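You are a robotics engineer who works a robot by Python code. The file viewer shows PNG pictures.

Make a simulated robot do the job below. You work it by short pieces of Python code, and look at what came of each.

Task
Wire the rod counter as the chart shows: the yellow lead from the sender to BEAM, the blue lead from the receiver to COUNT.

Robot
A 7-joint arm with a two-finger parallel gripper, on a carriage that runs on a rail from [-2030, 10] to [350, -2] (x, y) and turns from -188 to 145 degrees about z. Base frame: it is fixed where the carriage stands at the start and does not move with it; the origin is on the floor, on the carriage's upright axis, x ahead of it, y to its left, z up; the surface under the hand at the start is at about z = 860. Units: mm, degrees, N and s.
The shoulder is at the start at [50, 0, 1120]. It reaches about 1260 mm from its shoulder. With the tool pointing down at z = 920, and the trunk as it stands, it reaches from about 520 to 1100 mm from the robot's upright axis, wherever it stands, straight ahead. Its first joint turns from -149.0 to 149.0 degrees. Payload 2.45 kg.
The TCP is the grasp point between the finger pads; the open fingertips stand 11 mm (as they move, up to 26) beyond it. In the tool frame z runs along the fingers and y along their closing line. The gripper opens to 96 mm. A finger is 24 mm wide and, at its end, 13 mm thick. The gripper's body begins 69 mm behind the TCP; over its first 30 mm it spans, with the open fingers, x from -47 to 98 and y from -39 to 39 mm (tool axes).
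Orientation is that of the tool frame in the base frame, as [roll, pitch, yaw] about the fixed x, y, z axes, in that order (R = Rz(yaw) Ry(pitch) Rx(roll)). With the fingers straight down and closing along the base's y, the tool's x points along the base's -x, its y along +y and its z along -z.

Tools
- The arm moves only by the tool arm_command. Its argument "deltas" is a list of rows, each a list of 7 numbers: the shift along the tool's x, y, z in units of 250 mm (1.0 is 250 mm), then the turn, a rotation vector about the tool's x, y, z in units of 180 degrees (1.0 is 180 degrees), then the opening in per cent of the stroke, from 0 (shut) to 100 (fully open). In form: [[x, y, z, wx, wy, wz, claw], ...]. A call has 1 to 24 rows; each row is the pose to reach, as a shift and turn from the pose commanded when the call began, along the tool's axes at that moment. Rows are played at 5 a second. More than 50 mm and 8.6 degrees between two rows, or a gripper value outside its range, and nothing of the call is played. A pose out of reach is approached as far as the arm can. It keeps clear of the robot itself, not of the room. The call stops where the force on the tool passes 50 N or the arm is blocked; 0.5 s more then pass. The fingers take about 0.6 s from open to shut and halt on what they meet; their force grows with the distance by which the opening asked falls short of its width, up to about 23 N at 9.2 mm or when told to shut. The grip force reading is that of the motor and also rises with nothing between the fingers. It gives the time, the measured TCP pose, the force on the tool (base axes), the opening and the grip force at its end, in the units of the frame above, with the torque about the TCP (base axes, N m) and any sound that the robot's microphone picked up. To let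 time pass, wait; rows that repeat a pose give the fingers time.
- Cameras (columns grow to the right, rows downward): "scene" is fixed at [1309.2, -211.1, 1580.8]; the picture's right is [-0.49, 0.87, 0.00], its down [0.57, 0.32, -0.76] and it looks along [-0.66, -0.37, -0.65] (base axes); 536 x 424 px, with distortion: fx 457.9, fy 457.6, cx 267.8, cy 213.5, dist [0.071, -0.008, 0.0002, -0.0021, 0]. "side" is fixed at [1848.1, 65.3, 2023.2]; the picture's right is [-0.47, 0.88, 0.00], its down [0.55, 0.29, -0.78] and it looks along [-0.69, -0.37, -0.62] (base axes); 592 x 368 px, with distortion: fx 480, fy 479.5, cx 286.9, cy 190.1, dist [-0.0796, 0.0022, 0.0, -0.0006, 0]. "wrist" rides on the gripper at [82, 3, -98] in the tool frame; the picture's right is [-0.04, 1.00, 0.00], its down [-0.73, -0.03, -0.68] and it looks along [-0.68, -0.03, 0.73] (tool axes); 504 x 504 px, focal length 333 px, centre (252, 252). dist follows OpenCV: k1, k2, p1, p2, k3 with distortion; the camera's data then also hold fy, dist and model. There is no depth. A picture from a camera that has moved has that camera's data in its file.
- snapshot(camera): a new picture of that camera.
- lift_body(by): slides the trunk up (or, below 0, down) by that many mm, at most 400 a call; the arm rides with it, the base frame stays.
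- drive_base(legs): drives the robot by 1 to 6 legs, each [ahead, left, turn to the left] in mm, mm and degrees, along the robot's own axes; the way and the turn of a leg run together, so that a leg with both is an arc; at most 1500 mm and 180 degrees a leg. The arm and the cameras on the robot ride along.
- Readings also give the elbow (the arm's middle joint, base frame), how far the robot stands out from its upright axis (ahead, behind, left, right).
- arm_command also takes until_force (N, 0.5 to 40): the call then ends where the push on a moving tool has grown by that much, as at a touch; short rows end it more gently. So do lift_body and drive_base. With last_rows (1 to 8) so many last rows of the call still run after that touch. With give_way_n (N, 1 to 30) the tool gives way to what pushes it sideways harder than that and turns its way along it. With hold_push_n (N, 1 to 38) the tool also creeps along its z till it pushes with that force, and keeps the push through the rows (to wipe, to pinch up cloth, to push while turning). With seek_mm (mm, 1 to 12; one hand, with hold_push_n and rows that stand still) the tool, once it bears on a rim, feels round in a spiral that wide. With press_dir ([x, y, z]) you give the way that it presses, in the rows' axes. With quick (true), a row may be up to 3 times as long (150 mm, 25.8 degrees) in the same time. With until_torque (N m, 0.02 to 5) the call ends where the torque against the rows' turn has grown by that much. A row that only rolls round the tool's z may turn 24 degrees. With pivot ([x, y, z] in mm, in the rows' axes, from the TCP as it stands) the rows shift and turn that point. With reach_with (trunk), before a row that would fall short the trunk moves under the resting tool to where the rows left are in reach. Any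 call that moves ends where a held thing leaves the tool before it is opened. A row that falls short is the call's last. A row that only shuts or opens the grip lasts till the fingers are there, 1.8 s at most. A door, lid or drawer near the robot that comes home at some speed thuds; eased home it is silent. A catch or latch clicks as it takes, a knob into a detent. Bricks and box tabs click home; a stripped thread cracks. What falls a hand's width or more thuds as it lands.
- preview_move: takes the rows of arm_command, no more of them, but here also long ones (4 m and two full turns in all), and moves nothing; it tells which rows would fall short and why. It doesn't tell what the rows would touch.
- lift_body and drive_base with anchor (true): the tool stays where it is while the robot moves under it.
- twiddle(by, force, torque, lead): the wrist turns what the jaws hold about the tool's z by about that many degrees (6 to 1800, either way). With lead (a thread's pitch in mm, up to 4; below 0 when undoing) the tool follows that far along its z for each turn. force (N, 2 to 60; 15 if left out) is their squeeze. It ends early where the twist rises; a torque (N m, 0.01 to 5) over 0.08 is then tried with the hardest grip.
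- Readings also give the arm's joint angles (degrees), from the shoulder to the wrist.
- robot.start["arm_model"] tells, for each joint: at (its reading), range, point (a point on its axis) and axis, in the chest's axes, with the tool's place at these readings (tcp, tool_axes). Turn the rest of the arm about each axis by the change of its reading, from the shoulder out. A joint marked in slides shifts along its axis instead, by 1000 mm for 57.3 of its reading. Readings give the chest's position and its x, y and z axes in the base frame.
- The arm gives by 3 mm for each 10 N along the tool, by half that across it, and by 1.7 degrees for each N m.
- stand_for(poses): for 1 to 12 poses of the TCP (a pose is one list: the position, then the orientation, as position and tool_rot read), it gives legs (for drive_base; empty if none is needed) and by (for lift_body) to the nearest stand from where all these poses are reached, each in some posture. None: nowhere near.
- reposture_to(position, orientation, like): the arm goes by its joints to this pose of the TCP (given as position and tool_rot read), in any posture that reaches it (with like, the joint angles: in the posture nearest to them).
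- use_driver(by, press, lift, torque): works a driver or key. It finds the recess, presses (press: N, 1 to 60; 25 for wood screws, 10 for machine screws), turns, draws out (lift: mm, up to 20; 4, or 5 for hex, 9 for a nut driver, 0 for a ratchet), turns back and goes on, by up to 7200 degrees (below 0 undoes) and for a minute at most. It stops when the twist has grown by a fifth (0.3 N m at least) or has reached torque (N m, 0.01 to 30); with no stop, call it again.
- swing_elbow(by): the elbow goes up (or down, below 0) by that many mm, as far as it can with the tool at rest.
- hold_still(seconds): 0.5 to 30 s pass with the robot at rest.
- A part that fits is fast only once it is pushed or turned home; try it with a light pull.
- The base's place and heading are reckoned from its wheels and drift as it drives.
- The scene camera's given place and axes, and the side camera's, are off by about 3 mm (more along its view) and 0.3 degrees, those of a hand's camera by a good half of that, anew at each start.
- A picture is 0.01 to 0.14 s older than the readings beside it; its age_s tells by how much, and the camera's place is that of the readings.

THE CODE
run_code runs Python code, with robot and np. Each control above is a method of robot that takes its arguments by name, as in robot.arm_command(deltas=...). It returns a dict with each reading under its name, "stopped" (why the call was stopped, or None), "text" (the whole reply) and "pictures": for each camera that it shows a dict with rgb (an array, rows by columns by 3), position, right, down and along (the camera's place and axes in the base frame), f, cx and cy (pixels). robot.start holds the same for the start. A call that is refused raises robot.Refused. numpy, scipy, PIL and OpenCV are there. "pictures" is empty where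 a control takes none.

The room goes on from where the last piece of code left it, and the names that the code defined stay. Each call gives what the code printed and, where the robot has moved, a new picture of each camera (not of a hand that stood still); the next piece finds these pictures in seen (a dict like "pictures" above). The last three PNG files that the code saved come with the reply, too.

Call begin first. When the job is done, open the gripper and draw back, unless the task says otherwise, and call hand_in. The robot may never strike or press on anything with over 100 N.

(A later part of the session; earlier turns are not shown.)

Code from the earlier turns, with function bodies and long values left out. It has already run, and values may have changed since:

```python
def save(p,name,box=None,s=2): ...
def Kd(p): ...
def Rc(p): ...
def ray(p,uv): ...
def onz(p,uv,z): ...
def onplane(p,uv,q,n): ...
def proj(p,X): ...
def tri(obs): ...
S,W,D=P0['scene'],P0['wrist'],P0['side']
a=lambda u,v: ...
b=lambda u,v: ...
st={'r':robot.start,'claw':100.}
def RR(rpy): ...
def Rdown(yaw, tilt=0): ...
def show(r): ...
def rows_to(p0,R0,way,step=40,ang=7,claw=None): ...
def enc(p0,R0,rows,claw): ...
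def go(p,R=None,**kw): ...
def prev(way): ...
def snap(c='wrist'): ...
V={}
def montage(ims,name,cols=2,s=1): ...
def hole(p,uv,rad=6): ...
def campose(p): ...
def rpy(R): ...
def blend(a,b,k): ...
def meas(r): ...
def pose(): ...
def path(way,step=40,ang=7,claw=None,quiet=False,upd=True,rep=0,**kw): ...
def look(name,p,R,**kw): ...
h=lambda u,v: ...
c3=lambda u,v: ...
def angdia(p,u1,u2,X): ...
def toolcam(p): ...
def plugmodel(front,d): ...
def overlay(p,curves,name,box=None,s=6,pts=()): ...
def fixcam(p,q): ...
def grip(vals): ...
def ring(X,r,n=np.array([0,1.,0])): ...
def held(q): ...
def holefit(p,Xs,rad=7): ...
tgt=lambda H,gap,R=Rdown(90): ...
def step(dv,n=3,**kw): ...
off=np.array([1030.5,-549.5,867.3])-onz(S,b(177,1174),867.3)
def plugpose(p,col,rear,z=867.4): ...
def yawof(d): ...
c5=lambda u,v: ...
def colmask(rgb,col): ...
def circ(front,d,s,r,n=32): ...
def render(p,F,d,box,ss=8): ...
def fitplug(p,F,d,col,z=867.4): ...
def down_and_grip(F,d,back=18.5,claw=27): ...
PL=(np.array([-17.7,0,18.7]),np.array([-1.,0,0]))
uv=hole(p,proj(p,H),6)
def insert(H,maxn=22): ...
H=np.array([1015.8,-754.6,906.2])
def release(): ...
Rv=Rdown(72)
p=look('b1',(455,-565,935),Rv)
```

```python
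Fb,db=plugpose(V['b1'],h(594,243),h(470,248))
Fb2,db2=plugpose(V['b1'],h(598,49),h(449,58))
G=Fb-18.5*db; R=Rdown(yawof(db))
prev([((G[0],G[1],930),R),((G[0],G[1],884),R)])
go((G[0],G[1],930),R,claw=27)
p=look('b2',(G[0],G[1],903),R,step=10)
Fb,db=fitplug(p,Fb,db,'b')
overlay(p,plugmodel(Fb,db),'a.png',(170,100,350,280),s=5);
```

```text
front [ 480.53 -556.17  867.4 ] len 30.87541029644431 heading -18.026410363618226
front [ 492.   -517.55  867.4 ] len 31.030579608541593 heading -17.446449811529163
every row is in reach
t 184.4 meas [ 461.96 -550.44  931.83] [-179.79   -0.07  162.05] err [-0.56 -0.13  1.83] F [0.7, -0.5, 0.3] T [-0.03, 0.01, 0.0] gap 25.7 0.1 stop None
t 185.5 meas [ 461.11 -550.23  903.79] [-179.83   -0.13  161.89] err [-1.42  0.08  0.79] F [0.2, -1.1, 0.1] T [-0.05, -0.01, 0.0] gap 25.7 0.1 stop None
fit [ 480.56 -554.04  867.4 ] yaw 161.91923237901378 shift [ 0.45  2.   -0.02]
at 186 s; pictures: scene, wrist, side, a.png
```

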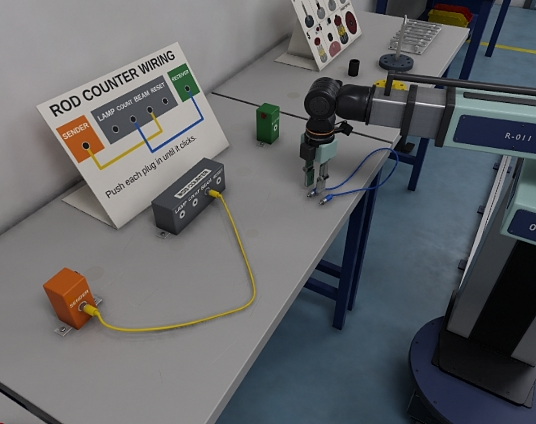

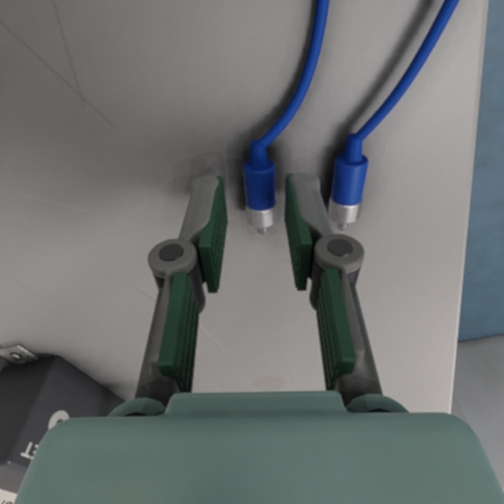

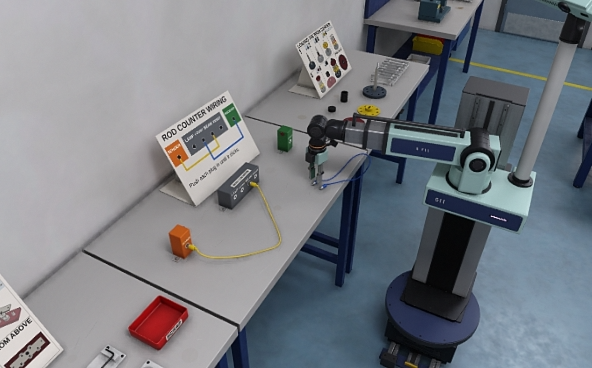

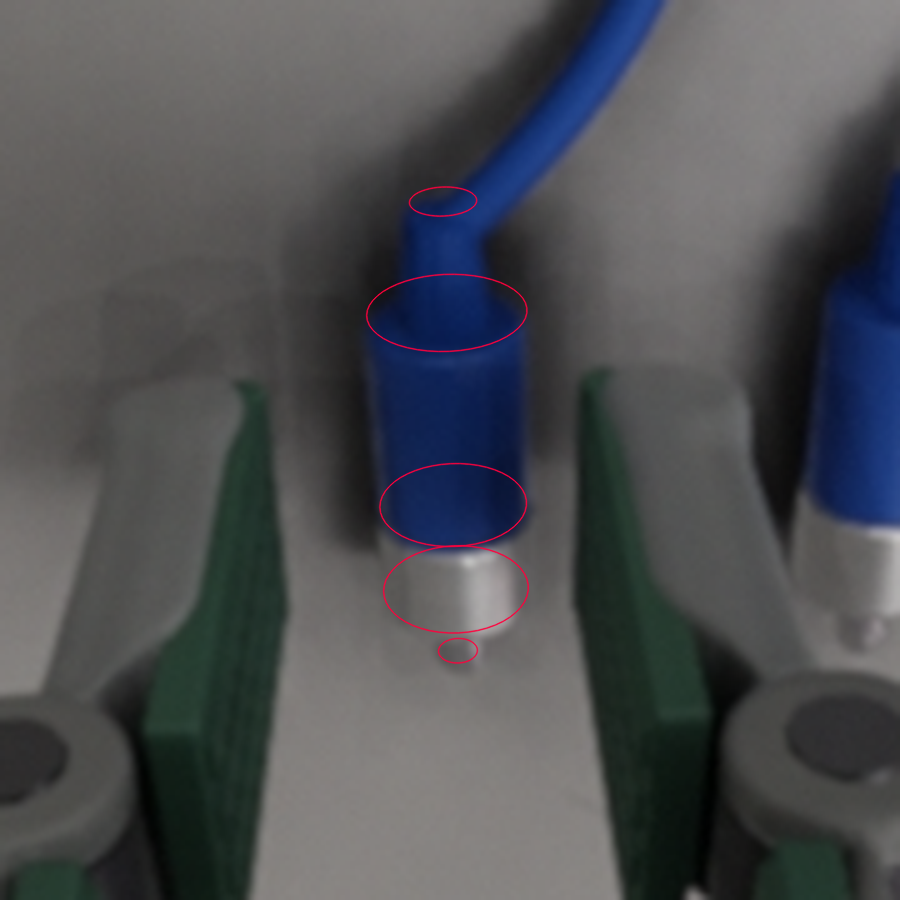

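```python
V['g11']=down_and_grip(Fb+db*.6,db)
ims=[overlay(toolcam(V['g11']),plugmodel(*PL),'a.png',(210,140,300,270),s=5)]
for dz in[3,7]:
    r=step([0,0,dz],n=2,step=1)
    ims.append(overlay(toolcam(snap()),plugmodel(*PL),'a.png',(210,140,300,270),s=5))
    if r['finger_gap']<13: break
montage([np.clip(i*1.4,0,255).astype(np.uint8) for i in ims],'a.png',cols=len(ims))
```

```text
t 190.0 meas [ 463.43 -548.12  887.03] [-179.82   -0.07  161.8 ] err [-0.12  0.37 -2.97] F [0.3, 0.1, 0.6] T [-0.01, 0.03, -0.05] gap 25.7 0.0 stop stopped in row 11: the force on the tool changed by as much as was asked; the commanded pose now lies on the row's line, as far along as the tool got
touch z 887.0255127418347 stopped in row 11: the force on the tool changed by as much as was asked; the commanded pose now lies on the row's line, as far along as the tool got
grip 14.9 21.1 [0.5, -0.3, -0.1] [-0.01, -0.01, 0.01] None []
cmd [ 463.55 -548.49  890.03] meas [ 463.92 -547.64  888.9 ] [-179.79   -0.09  161.89] F [-0.2, -0.5, 0.7] T [0.02, 0.02, 0.02] ['mean force: [-0.09, 0.04, -0.42]'] 14.9
cmd [ 463.55 -548.49  897.03] meas [ 463.56 -547.61  896.31] [-179.83   -0.08  161.8 ] F [0.4, 0.5, -1.0] T [0.01, -0.03, 0.0] ['mean force: [-0.13, -0.26, 0.03]'] 14.9
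at 195 s; pictures: scene, wrist, side, a.png
```

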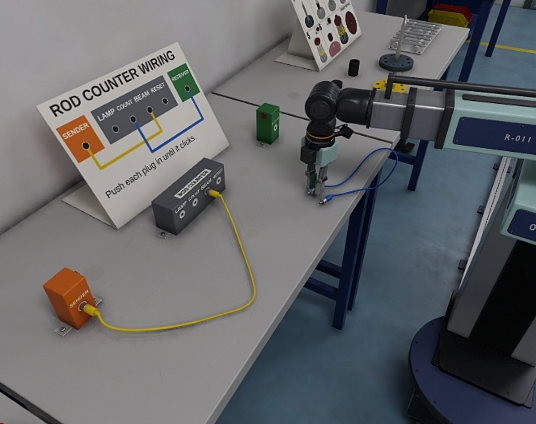

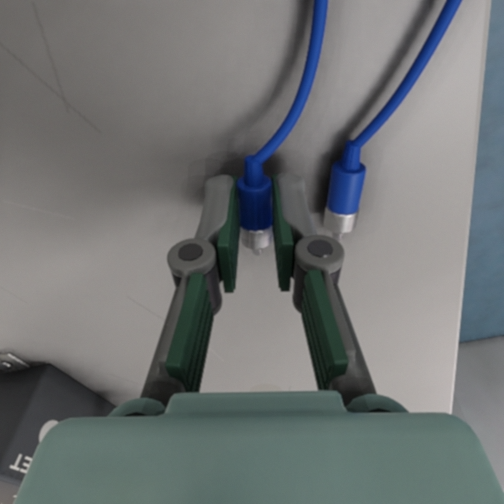

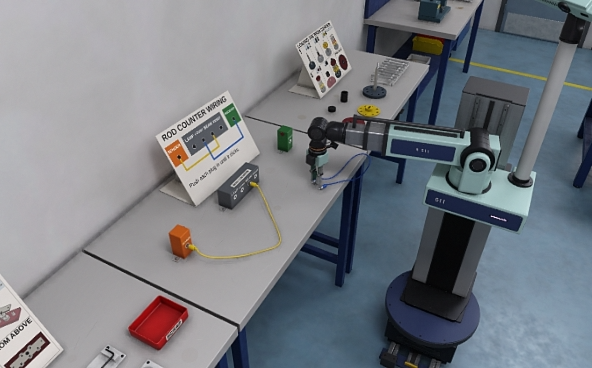

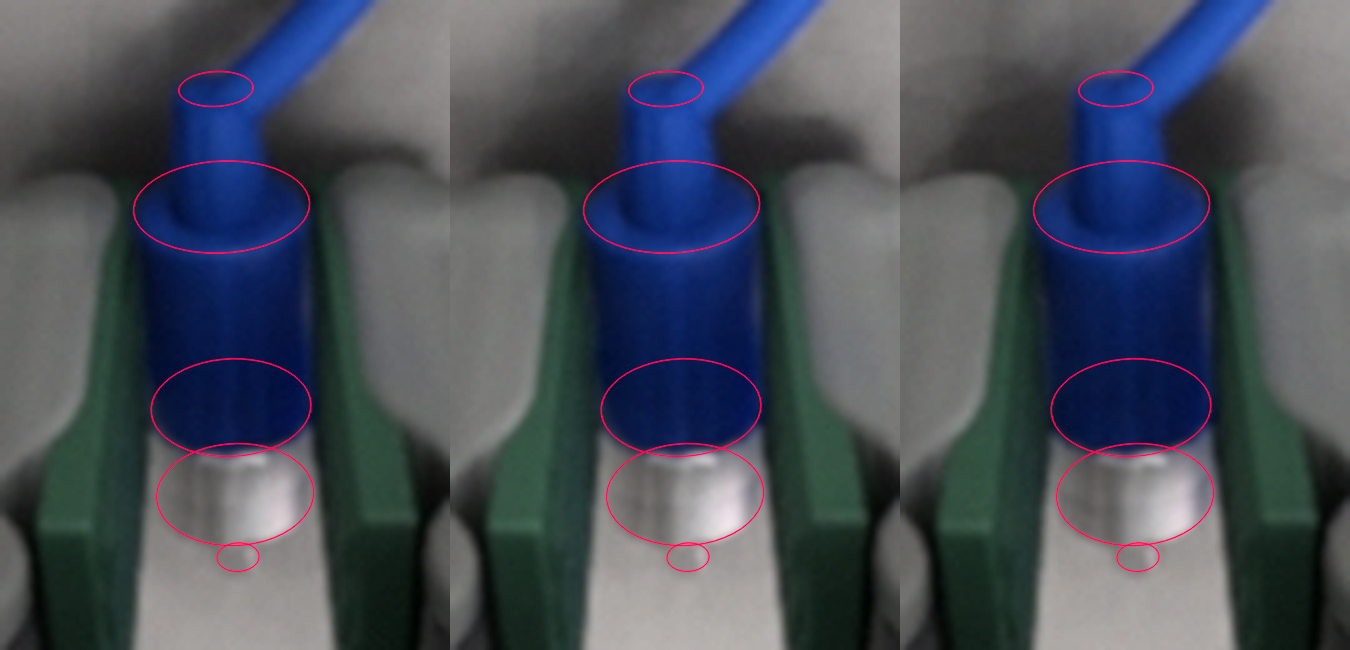

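```python
go((450,-630,912),Rdown(140),step=10,ang=3)
a1=snap('scene')
go((390,-685,920),Rdown(115),step=10,ang=3)
a2=snap('scene')
montage([a1['rgb'][90:250,240:440],a2['rgb'][90:250,240:440]],'a.png',s=4)
```

```text
t 197.7 meas [ 450.74 -628.47  911.78] [179.98  -0.15 140.04] err [ 0.74  1.53 -0.22] F [0.2, 0.2, 0.1] T [-0.02, 0.0, 0.0] gap 14.9 21.2 stop None
t 200.2 meas [ 389.69 -684.89  918.16] [-179.84    0.05  114.99] err [-0.31  0.11 -1.84] F [0.0, -0.5, -0.3] T [0.0, 0.01, 0.01] gap 14.9 20.5 stop None
at 200 s; pictures: scene, wrist, side, a.png
```

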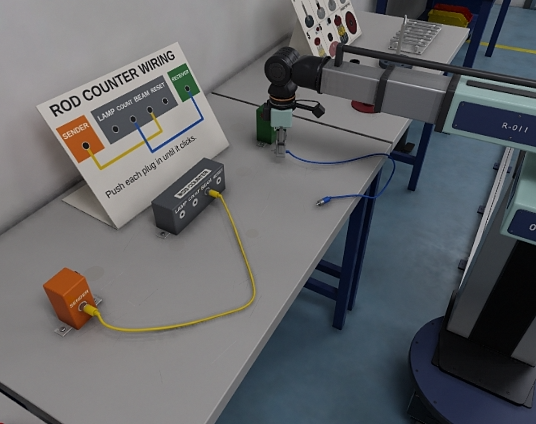

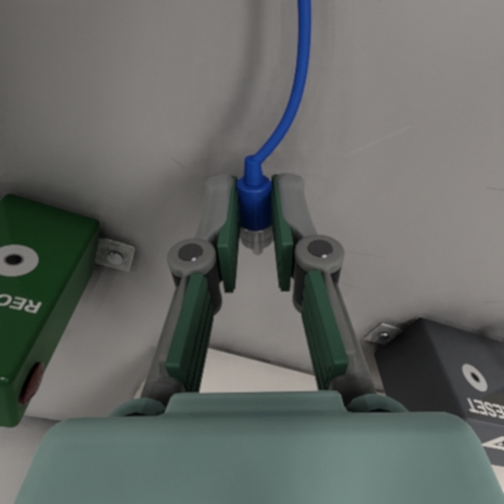

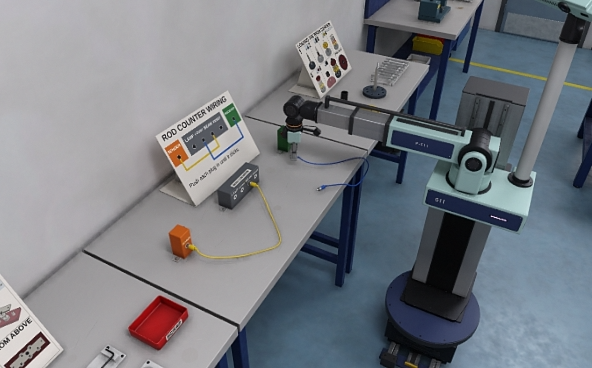

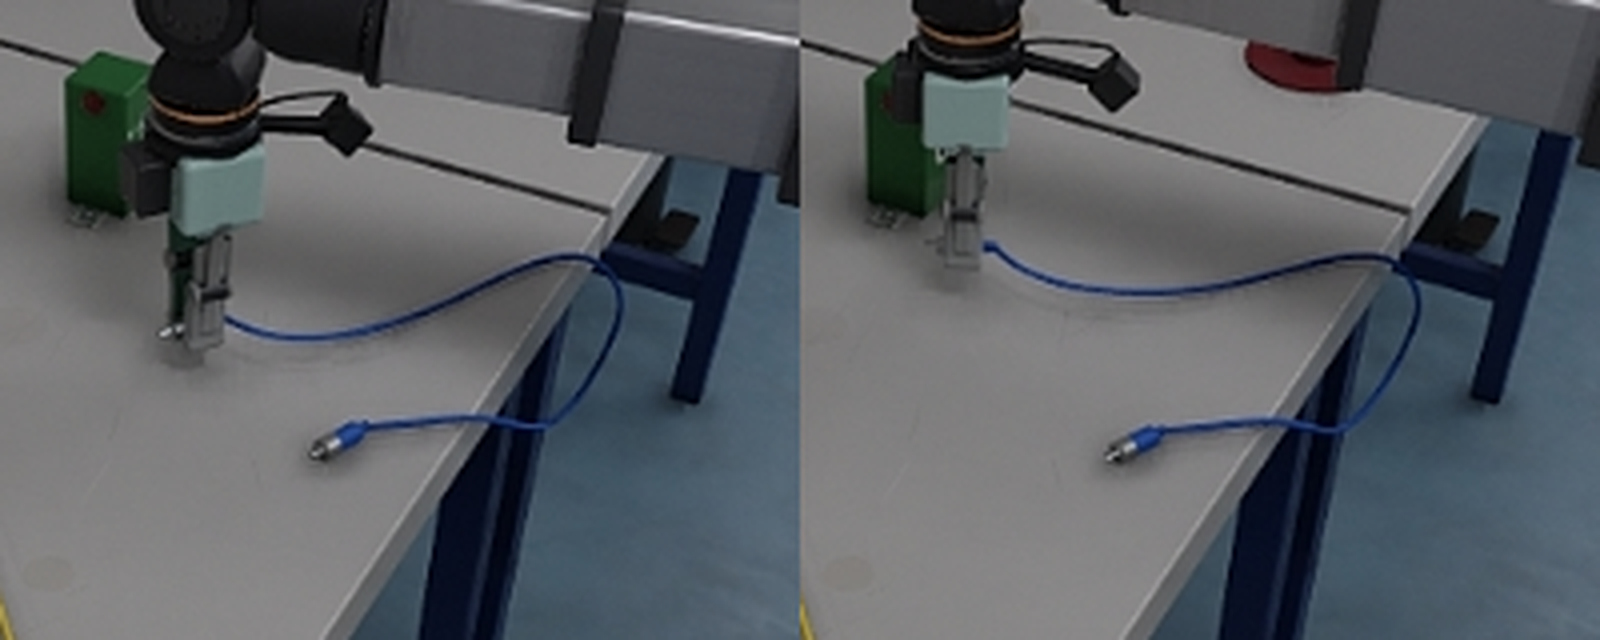

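```python
go((340,-700,923),Rdown(100),step=10,ang=3)
H=np.array([296.0,-752.8,906.0])
p=look('i6',tgt(H,20),Rdown(90),step=8,ang=3)
uv=hole(p,proj(p,H),7); print(uv-proj(p,H),onplane(p,uv,H,[0,1,0]))
overlay(p,plugmodel(*held(pose()))+[ring(H,10),ring(H,3.2)],'a.png',(170,140,350,320),s=6);
```

```text
t 202.0 meas [ 339.91 -698.83  922.85] [-179.93   -0.04  100.03] err [-0.09  1.17 -0.15] F [-0.7, -0.6, -0.5] T [-0.01, 0.02, 0.02] gap 14.9 20.4 stop None
t 203.8 meas [ 295.1  -705.99  923.74] [179.92  -0.05  89.91] err [-0.9   1.11 -0.96] F [0.7, 0.2, -0.2] T [0.02, 0.02, 0.01] gap 14.9 20.9 stop None
[0.16 0.05] [ 296.08 -752.8   906.04]
at 204 s; pictures: scene, wrist, side, a.png
```

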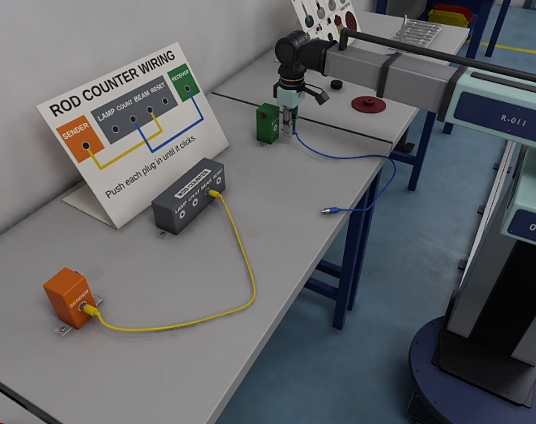

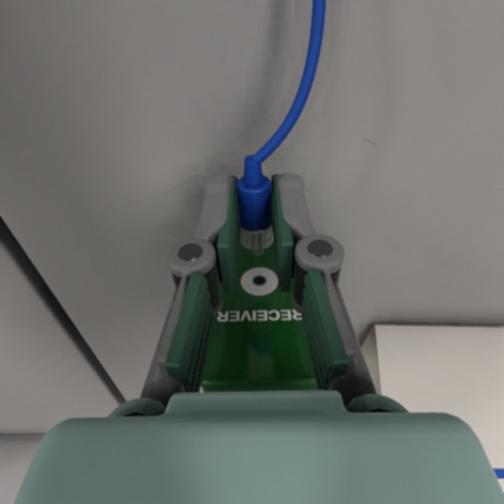

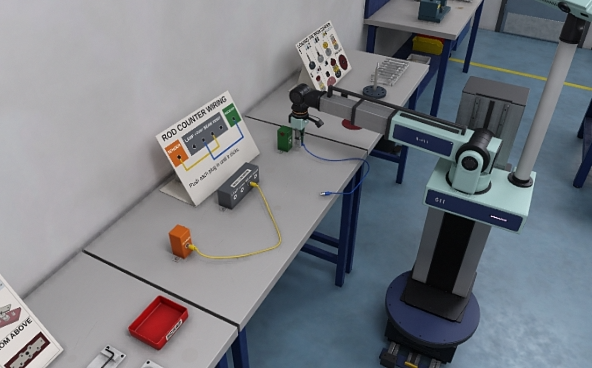

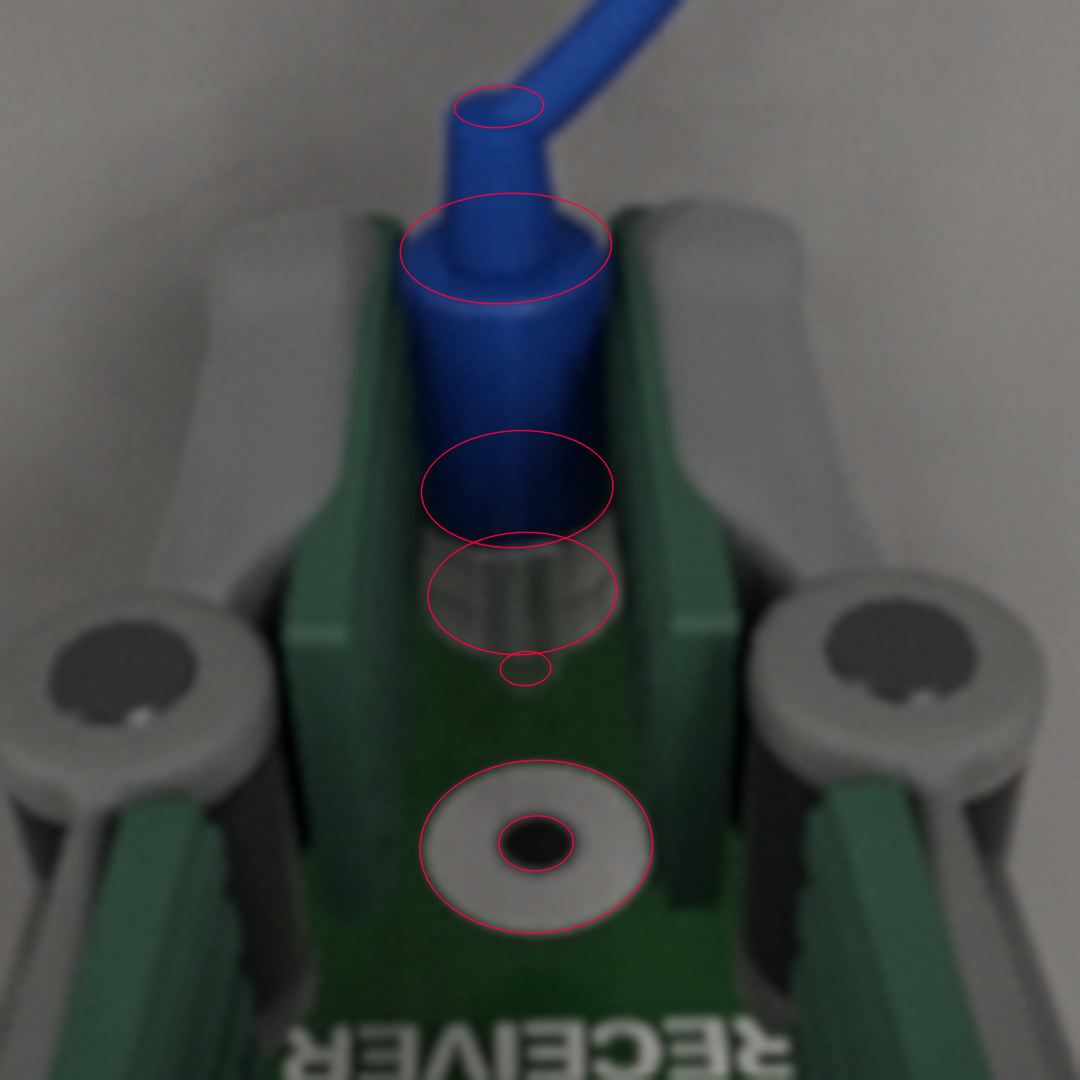

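```python
s0=seen['scene']; r1=robot.snapshot(camera='scene'); s1=r1['pictures']['scene']; print(r1.get('t'))
d1=snap('side')
montage([s0['rgb'][140:235,300:410],s1['rgb'][140:235,300:410]],'a.png',s=7)
save(d1,'b.png',(290,140,385,215),10)
print(onz(s1,(321.5,211.5),867.4)+off,onz(s1,(338,209.5),867.4)+off)
```

```text
None
[ 525.55 -504.58  867.4 ] [ 499.36 -473.1   867.4 ]
at 204 s; pictures: a.png, b.png
```

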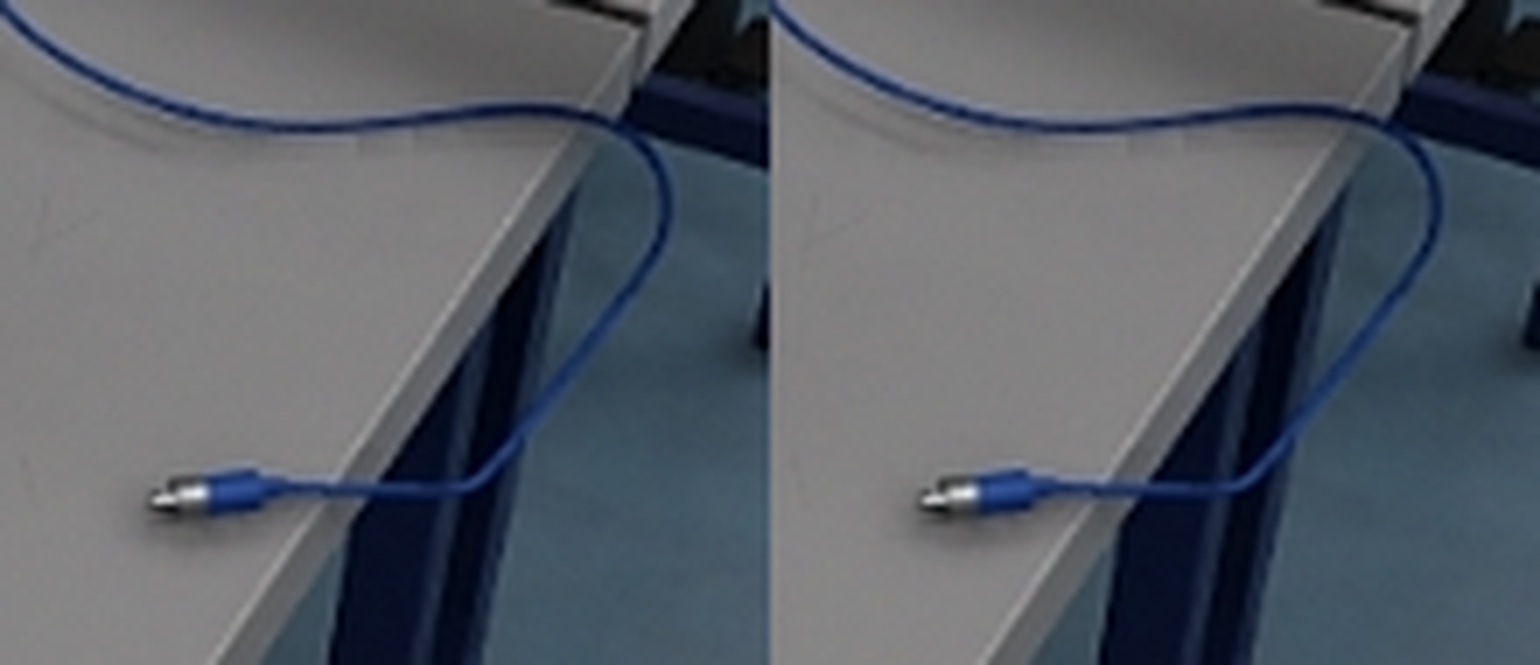

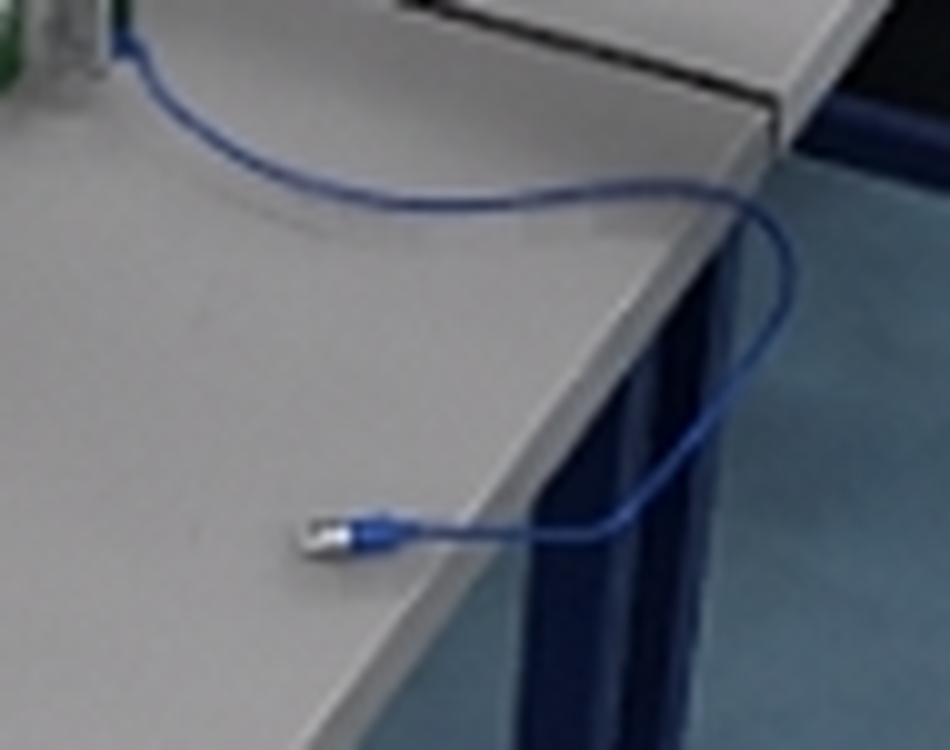

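```python
H=np.array([296.1,-752.8,905.8])
r=go(tgt(H,6),Rdown(90),step=3,upd=False,rep=1)
p=fixcam(r['pictures']['wrist'],pose()); s2=r['pictures']['scene']
uv=hole(p,proj(p,H),6); print(uv-proj(p,H),onplane(p,uv,H,[0,1,0]))
montage([s0['rgb'][140:235,300:410],s2['rgb'][140:235,300:410]],'a.png',s=7)
```

```text
t 205.2 meas [ 295.84 -720.79  923.84] [179.98  -0.06  89.92] err [-0.26  0.31 -0.66] F [-0.5, -0.1, -0.2] T [0.0, -0.01, 0.0] gap 14.9 20.9 stop None
Traceback (most recent call last):
  File "code43", line 4, in <module>
    p=fixcam(r['pictures']['wrist'],pose()); s2=r['pictures']['scene']
             ~~~~~~~~~~~~~^^^^^^^^^
KeyError: 'wrist'
at 205 s; pictures: scene, wrist, side
```

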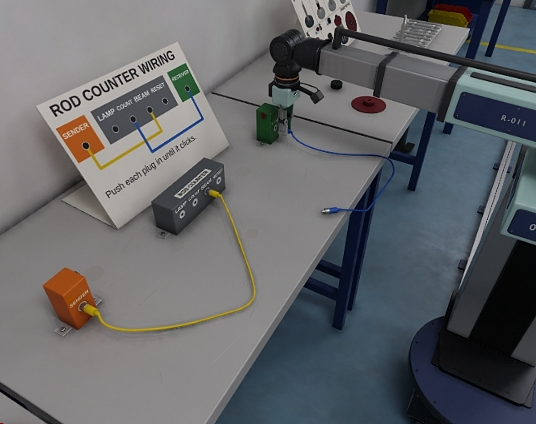

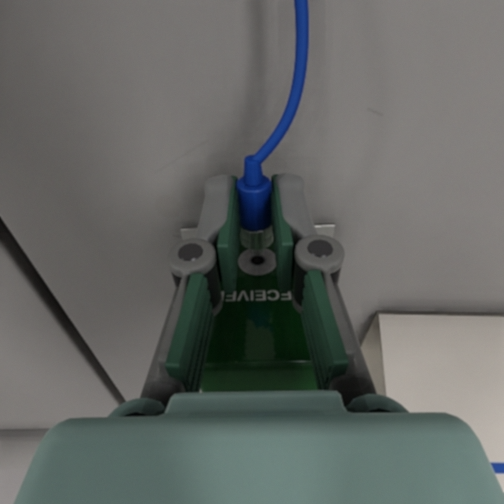

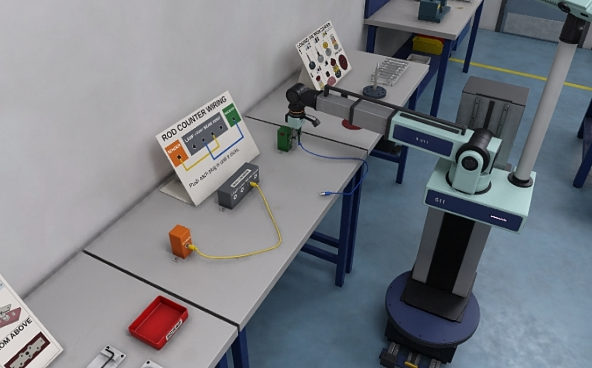

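```python
p=fixcam(seen['wrist'],pose()); s2=seen['scene']
uv=hole(p,proj(p,H),6); print(uv-proj(p,H),onplane(p,uv,H,[0,1,0]))
montage([s0['rgb'][140:235,300:410],s2['rgb'][140:235,300:410]],'a.png',s=7)
```

```text
[-0.24 -0.04] [ 295.98 -752.8   905.77]
at 205 s; pictures: a.png
```

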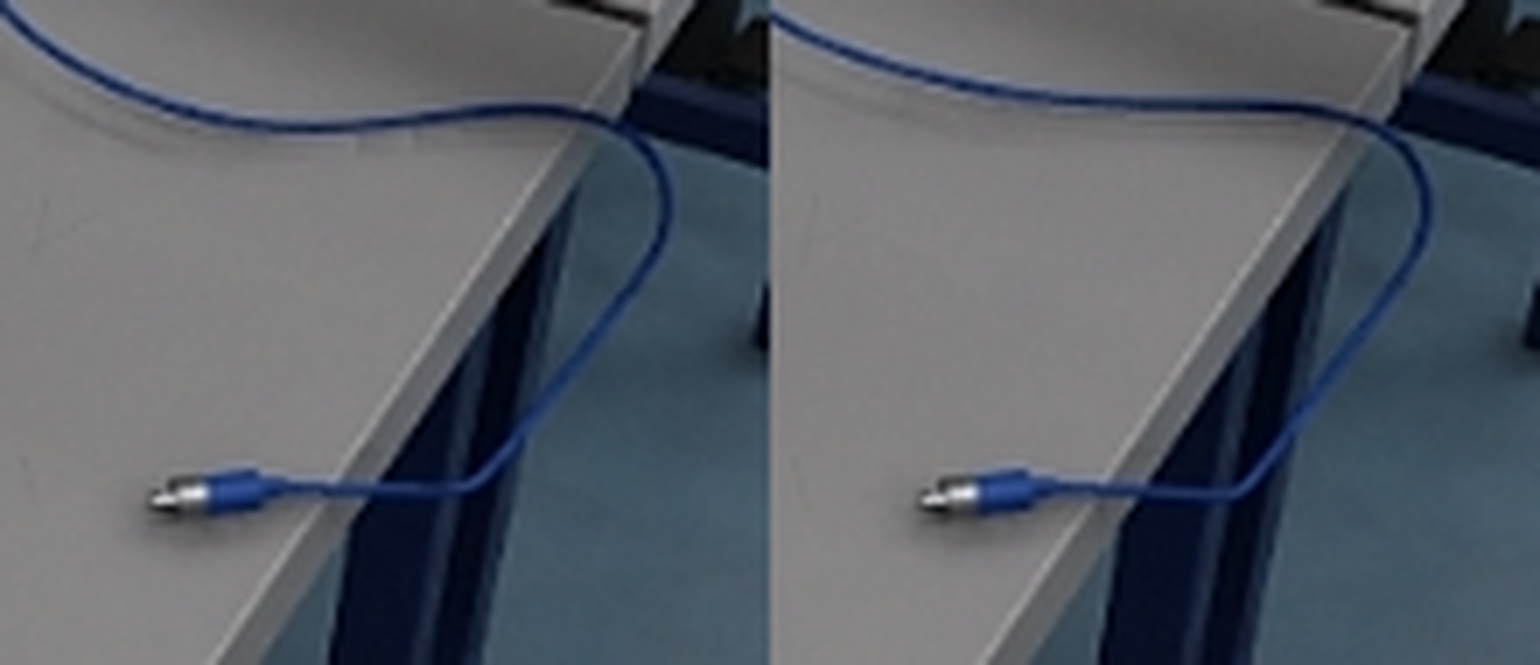

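```python
def insert(H,maxn=16):
    go(tgt(H,1.5),Rdown(90),step=2,upd=False,quiet=True)
    y0=tgt(H,1.3)[1]
    snapd=False; cor=np.zeros(3); f=np.zeros(3)
    for i in range(maxn):
        s=1.4 if f[1]<4.5 else 2.4
        r=step(np.array([0,-s,0])+cor,n=1); f=np.array(r['contact_force']); depth=y0-st['m'][0][1]
        cor=np.array([np.clip(f[0]*.2,-.5,.5) if abs(f[0])>1.6 else 0,0,np.clip(f[2]*.25,-.6,.6) if abs(f[2])>1.6 else 0])
        if 'heard' in r['text']: snapd=True
        if r['stopped']: print('stopped'); break
        if not snapd and f[1]>8 and depth<1.5: print('blocked at the face',depth); break
        if f[1]>(13.5 if snapd else 18): break
    print('snap',snapd,'depth',depth); return snapd
H=np.array([296.0,-752.8,905.5])
ok=insert(H)
p=fixcam(snap(),pose()); overlay(p,plugmodel(*held(pose())),'a.png',(190,150,330,310),s=5);
```

```text
cmd [ 296.  -727.   924.2] meas [ 296.5  -726.96  923.71] [179.97  -0.02  89.95] F [-1.2, 2.8, 0.0] T [0.04, 0.05, 0.01] [] 14.9
cmd [ 296.  -728.4  924.2] meas [ 295.32 -727.13  924.35] [-179.99   -0.17   90.  ] F [0.1, 3.8, 0.3] T [0.06, 0.01, -0.03] [] 14.9
cmd [ 296.  -729.8  924.2] meas [ 295.67 -727.29  924.83] [-179.98   -0.25   90.01] F [0.0, 4.3, 0.2] T [0.09, -0.03, 0.03] [] 14.9
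cmd [ 296.  -731.2  924.2] meas [ 295.33 -728.57  924.57] [180.    -0.31  90.03] F [0.0, 5.1, -0.4] T [0.12, -0.01, -0.01] [] 14.9
cmd [ 296.  -733.6  924.2] meas [ 295.85 -729.9   924.67] [179.93  -0.53  90.07] F [-1.0, 8.9, 0.0] T [0.14, 0.03, 0.01] [] 14.9
cmd [ 296.  -736.   924.2] meas [ 296.34 -732.07  923.95] [179.94  -0.63  89.98] F [-0.7, 9.9, -1.1] T [0.19, 0.01, -0.04] [] 14.9
   >> ['heard: snap']
cmd [ 296.  -738.4  924.2] meas [ 296.56 -734.73  924.46] [179.94  -0.57  90.08] F [-0.7, 9.3, -0.5] T [0.19, 0.03, 0.02] [] 14.9
cmd [ 296.  -740.8  924.2] meas [ 295.81 -735.06  923.95] [179.95  -0.62  90.01] F [-0.7, 13.1, -0.3] T [0.24, -0.02, 0.01] [] 14.9
cmd [ 296.  -743.2  924.2] meas [ 296.26 -735.1   923.95] [179.87  -0.99  89.91] F [-0.6, 17.7, -0.8] T [0.34, 0.03, -0.01] [] 14.9
snap True depth 9.299939716815288
at 211 s; pictures: scene, wrist, side, a.png
```

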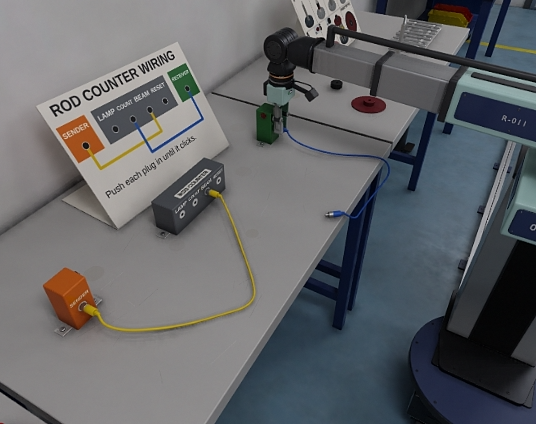

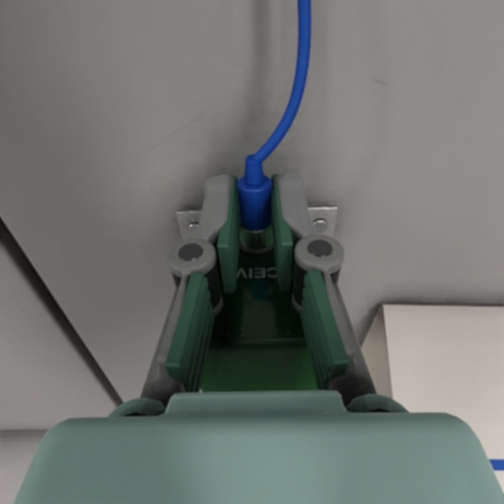

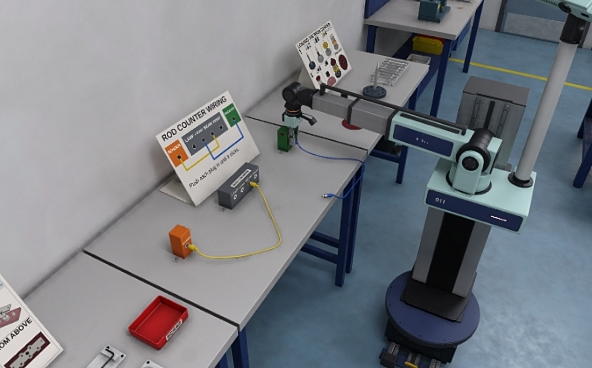

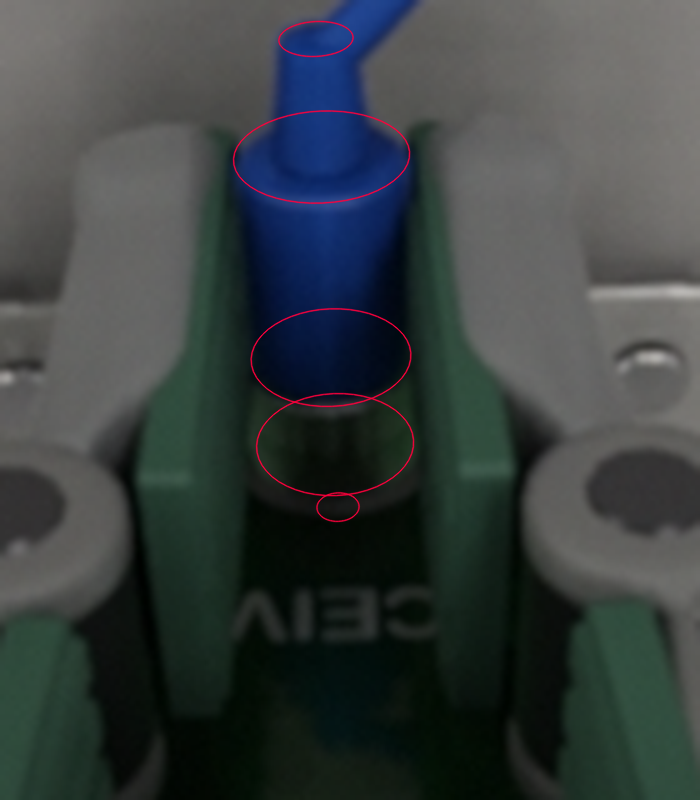

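```python
s3=snap('scene'); d3_=snap('side')
montage([s2['rgb'][140:235,300:410],s3['rgb'][140:235,300:410]],'a.png',s=7)
save(d3_,'b.png',(305,170,365,215),14)
save(s3,'c.png',(315,195,375,230),16)
```

```text
at 211 s; pictures: a.png, b.png, c.png
```

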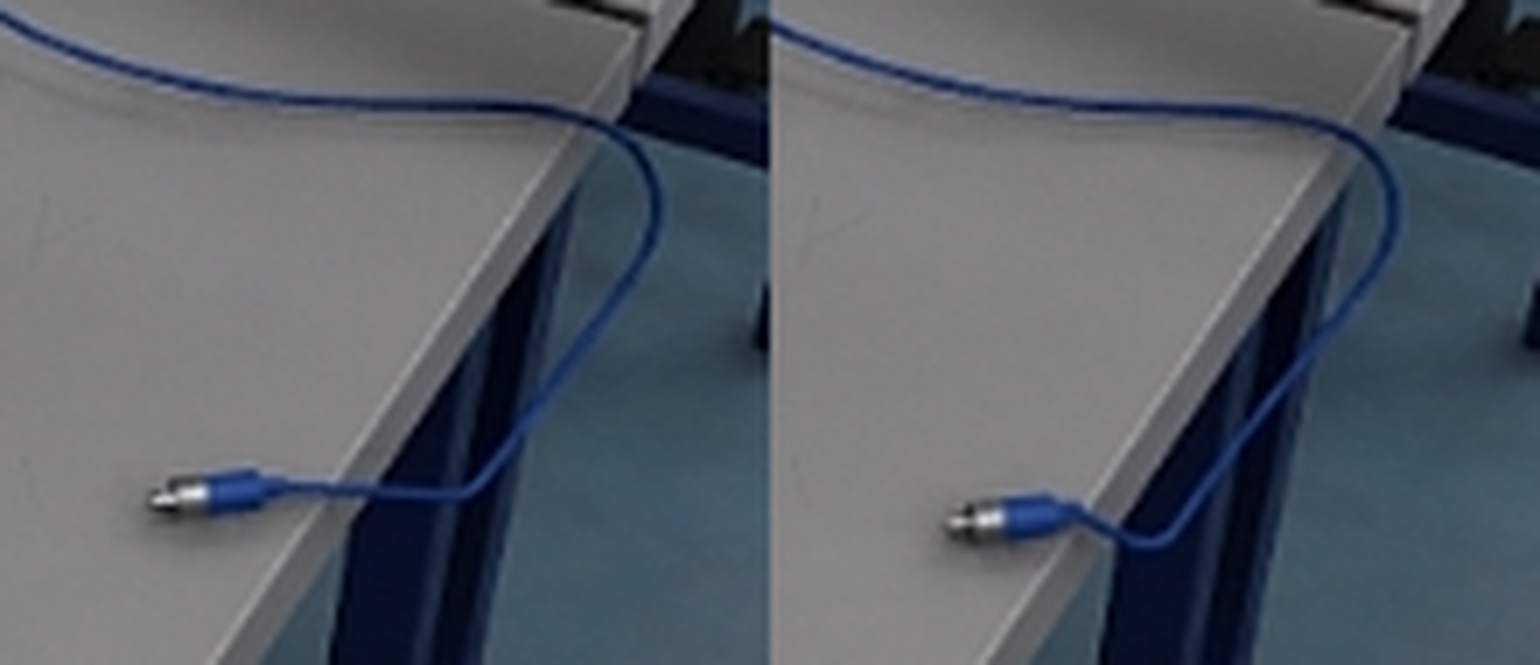

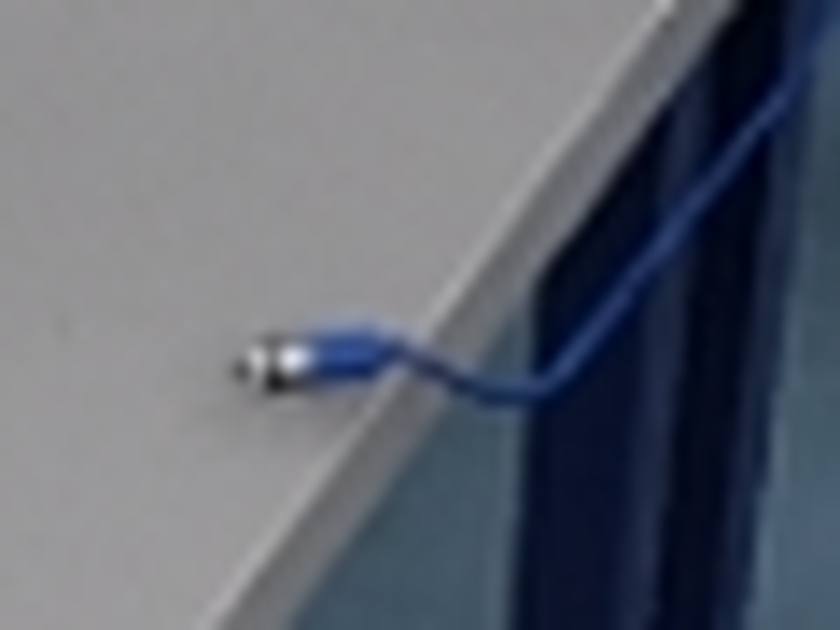

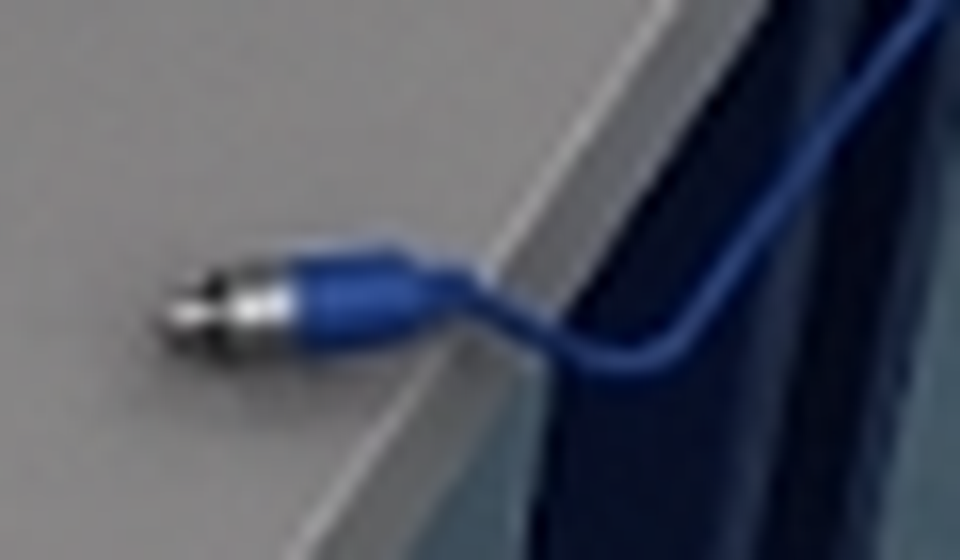

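```python
c16=lambda u,v:(315+u/16-.5,195+v/16-.5)
offb=np.array([492.0,-515.6,867.4])+9*db2-onz(S,b(760,497),867.4); print(offb)
tip=onz(s3,c16(170,315),867.4)+offb; rel=onz(s3,c16(470,288),867.4)+offb; print(tip,rel,np.linalg.norm(tip-rel))
de=(tip-rel)/np.linalg.norm(tip-rel); Fe=(tip+rel)/2+15*de; print(Fe,yawof(de))
Ge=Fe-18.5*de; Re=Rdown(yawof(de)); print(Ge)
prev([(pose()[0]+[0,20,50],Rdown(90)),((Ge[0],Ge[1],930),Re),((Ge[0],Ge[1],903),Re),((Ge[0],Ge[1],884),Re),((Ge[0],Ge[1]+15,884),Re)])
```

```text
[4.54 5.15 0.  ]
[ 529.6  -490.47  867.4 ] [ 502.06 -454.05  867.4 ] 45.664443644958936
[ 524.88 -484.22  867.4 ] 127.0964388540147
[ 513.72 -469.47  867.4 ]
every row is in reach
at 211 s; pictures: scene, wrist, side
```

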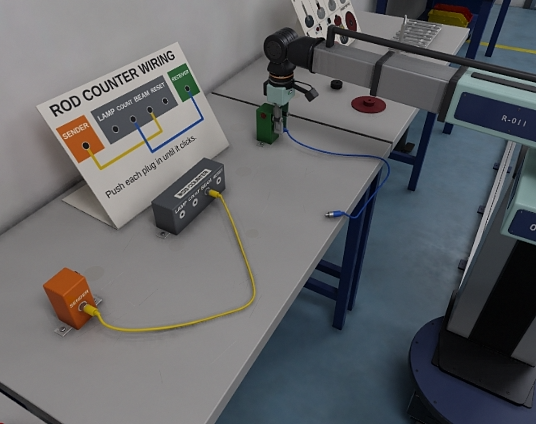

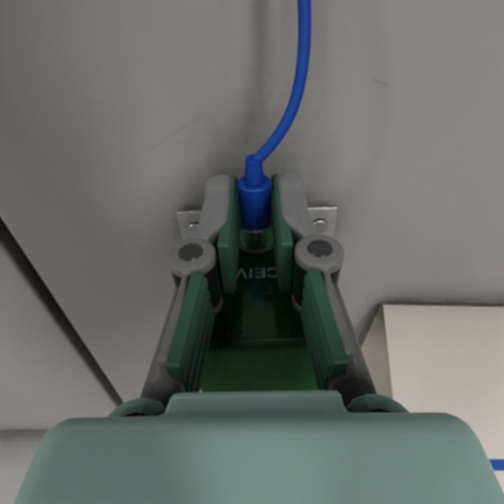

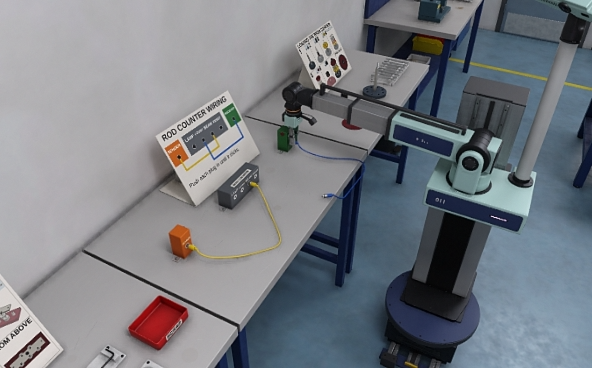

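```python
p0,R0=pose(); p1=p0+[0,7.8,0]
rows=enc(p0,R0,[(p1,R0)],0)+enc(p0,R0,[(p1,R0)],0)+enc(p0,R0,[(p1,R0)],34)
r=robot.arm_command(deltas=rows); st['cmd']=(p1,R0); st['claw']=34; print(r['t'],r['finger_gap'],r['contact_force'])
if r['finger_gap']>22:
    r=path([(p1+[0,5,35],Rdown(90)),((Ge[0],Ge[1],945),Re),((Ge[0],Ge[1],912),Re)],step=48,ang=8,claw=40)
    p=V['e1']=fixcam(snap(),pose())
    overlay(p,plugmodel(Fe,de),'a.png',(170,90,350,270),s=5)
```

```text
212.3 32.2 [-0.1, -0.8, 0.7]
t 214.9 meas [ 514.79 -469.36  912.31] [179.91  -0.23 127.01] err [1.07 0.11 0.31] F [-0.1, -0.6, 0.4] T [0.01, 0.0, 0.01] gap 38.4 0.1 stop None
at 215 s; pictures: scene, wrist, side, a.png
```

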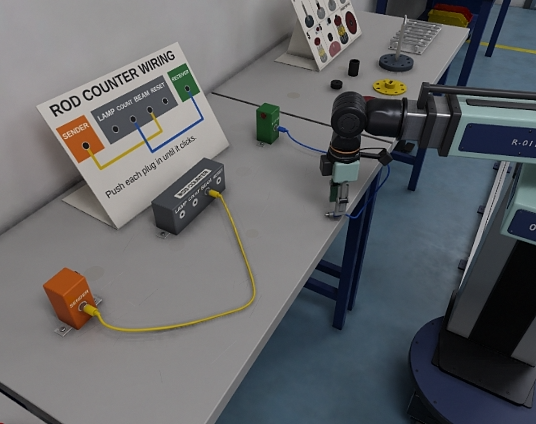

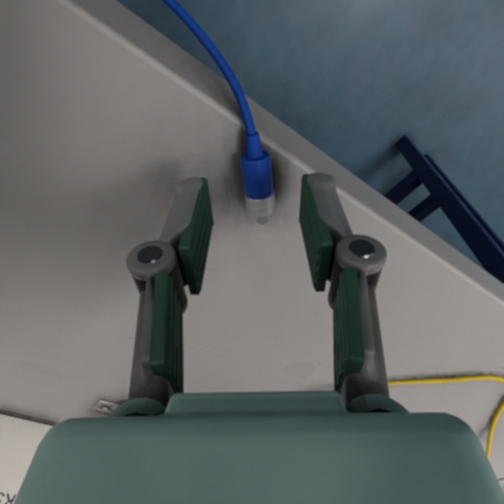

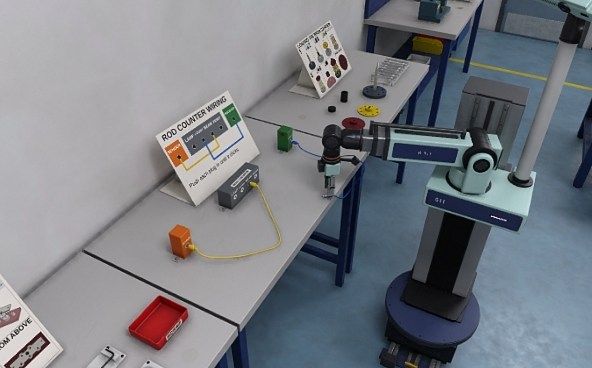

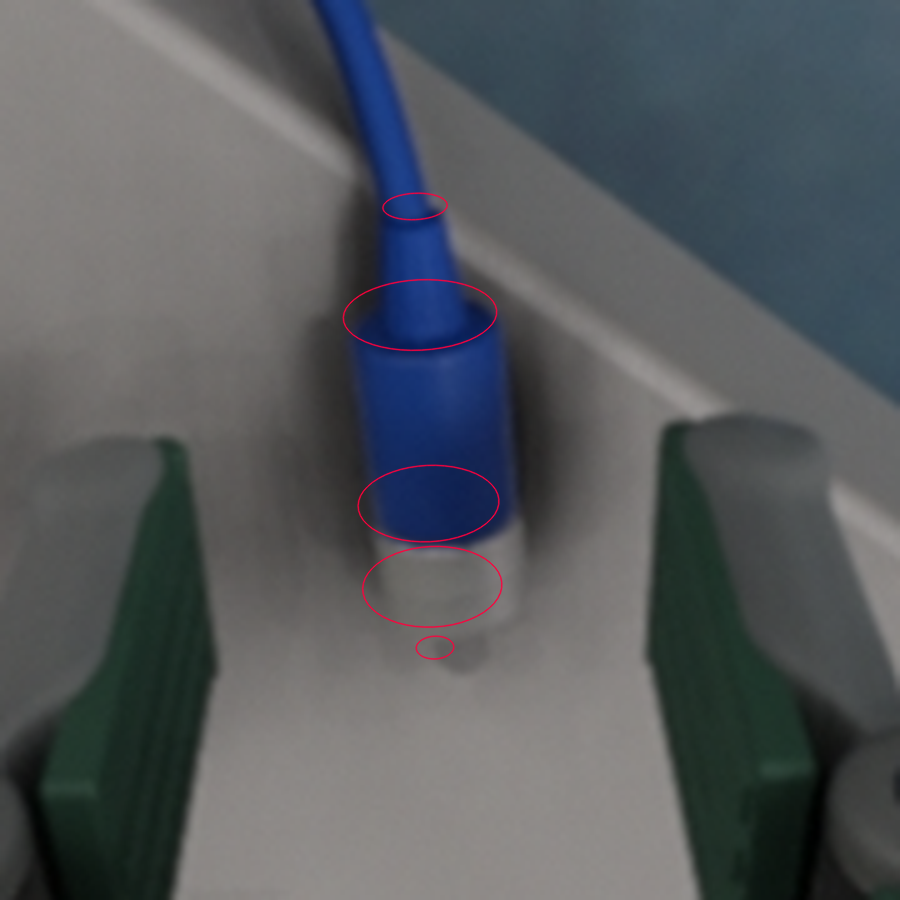

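```python
Fe2,de2=fitplug(V['e1'],Fe,de,'b')
overlay(V['e1'],plugmodel(Fe2,de2),'b.png',(200,110,320,250),s=5)
if np.linalg.norm(Fe2-Fe)<6 and abs(yawof(de2)-yawof(de))<9:
    G=Fe2-18.0*de2; R=Rdown(yawof(de2))
    go((G[0],G[1],892),R,step=8,claw=30,upd=False,quiet=True)
    r=go((G[0],G[1],883),R,step=.9,until_force=2.5,upd=False)
    zt=st['m'][0][2]
    if r['stopped']: st['cmd']=(np.array([G[0],G[1],zt]),R); st['n']=4
    V['e2']=snap()
    grip([22,16,8,0,0])
    V['e3']=snap()
    montage([overlay(toolcam(V[k]),plugmodel(*PL),'a.png',(200,140,310,270),s=6) for k in('e2','e3')],'a.png')
```

```text
fit [ 527.02 -482.89  867.4 ] yaw 131.50279220086708 shift [1.25 0.61 1.54]
t 218.3 meas [ 515.15 -470.02  887.03] [179.87   0.11 131.46] err [ 0.06 -0.61 -4.97] F [-0.5, -0.4, 0.6] T [-0.02, 0.01, -0.03] gap 28.6 0.0 stop stopped in row 9: the force on the tool changed by as much as was asked; the commanded pose now lies on the row's line, as far along as the tool got
grip 14.8 22.7 [0.6, -0.2, 0.2] [0.0, -0.04, 0.01] None []
at 220 s; pictures: scene, wrist, side, b.png, a.png
```

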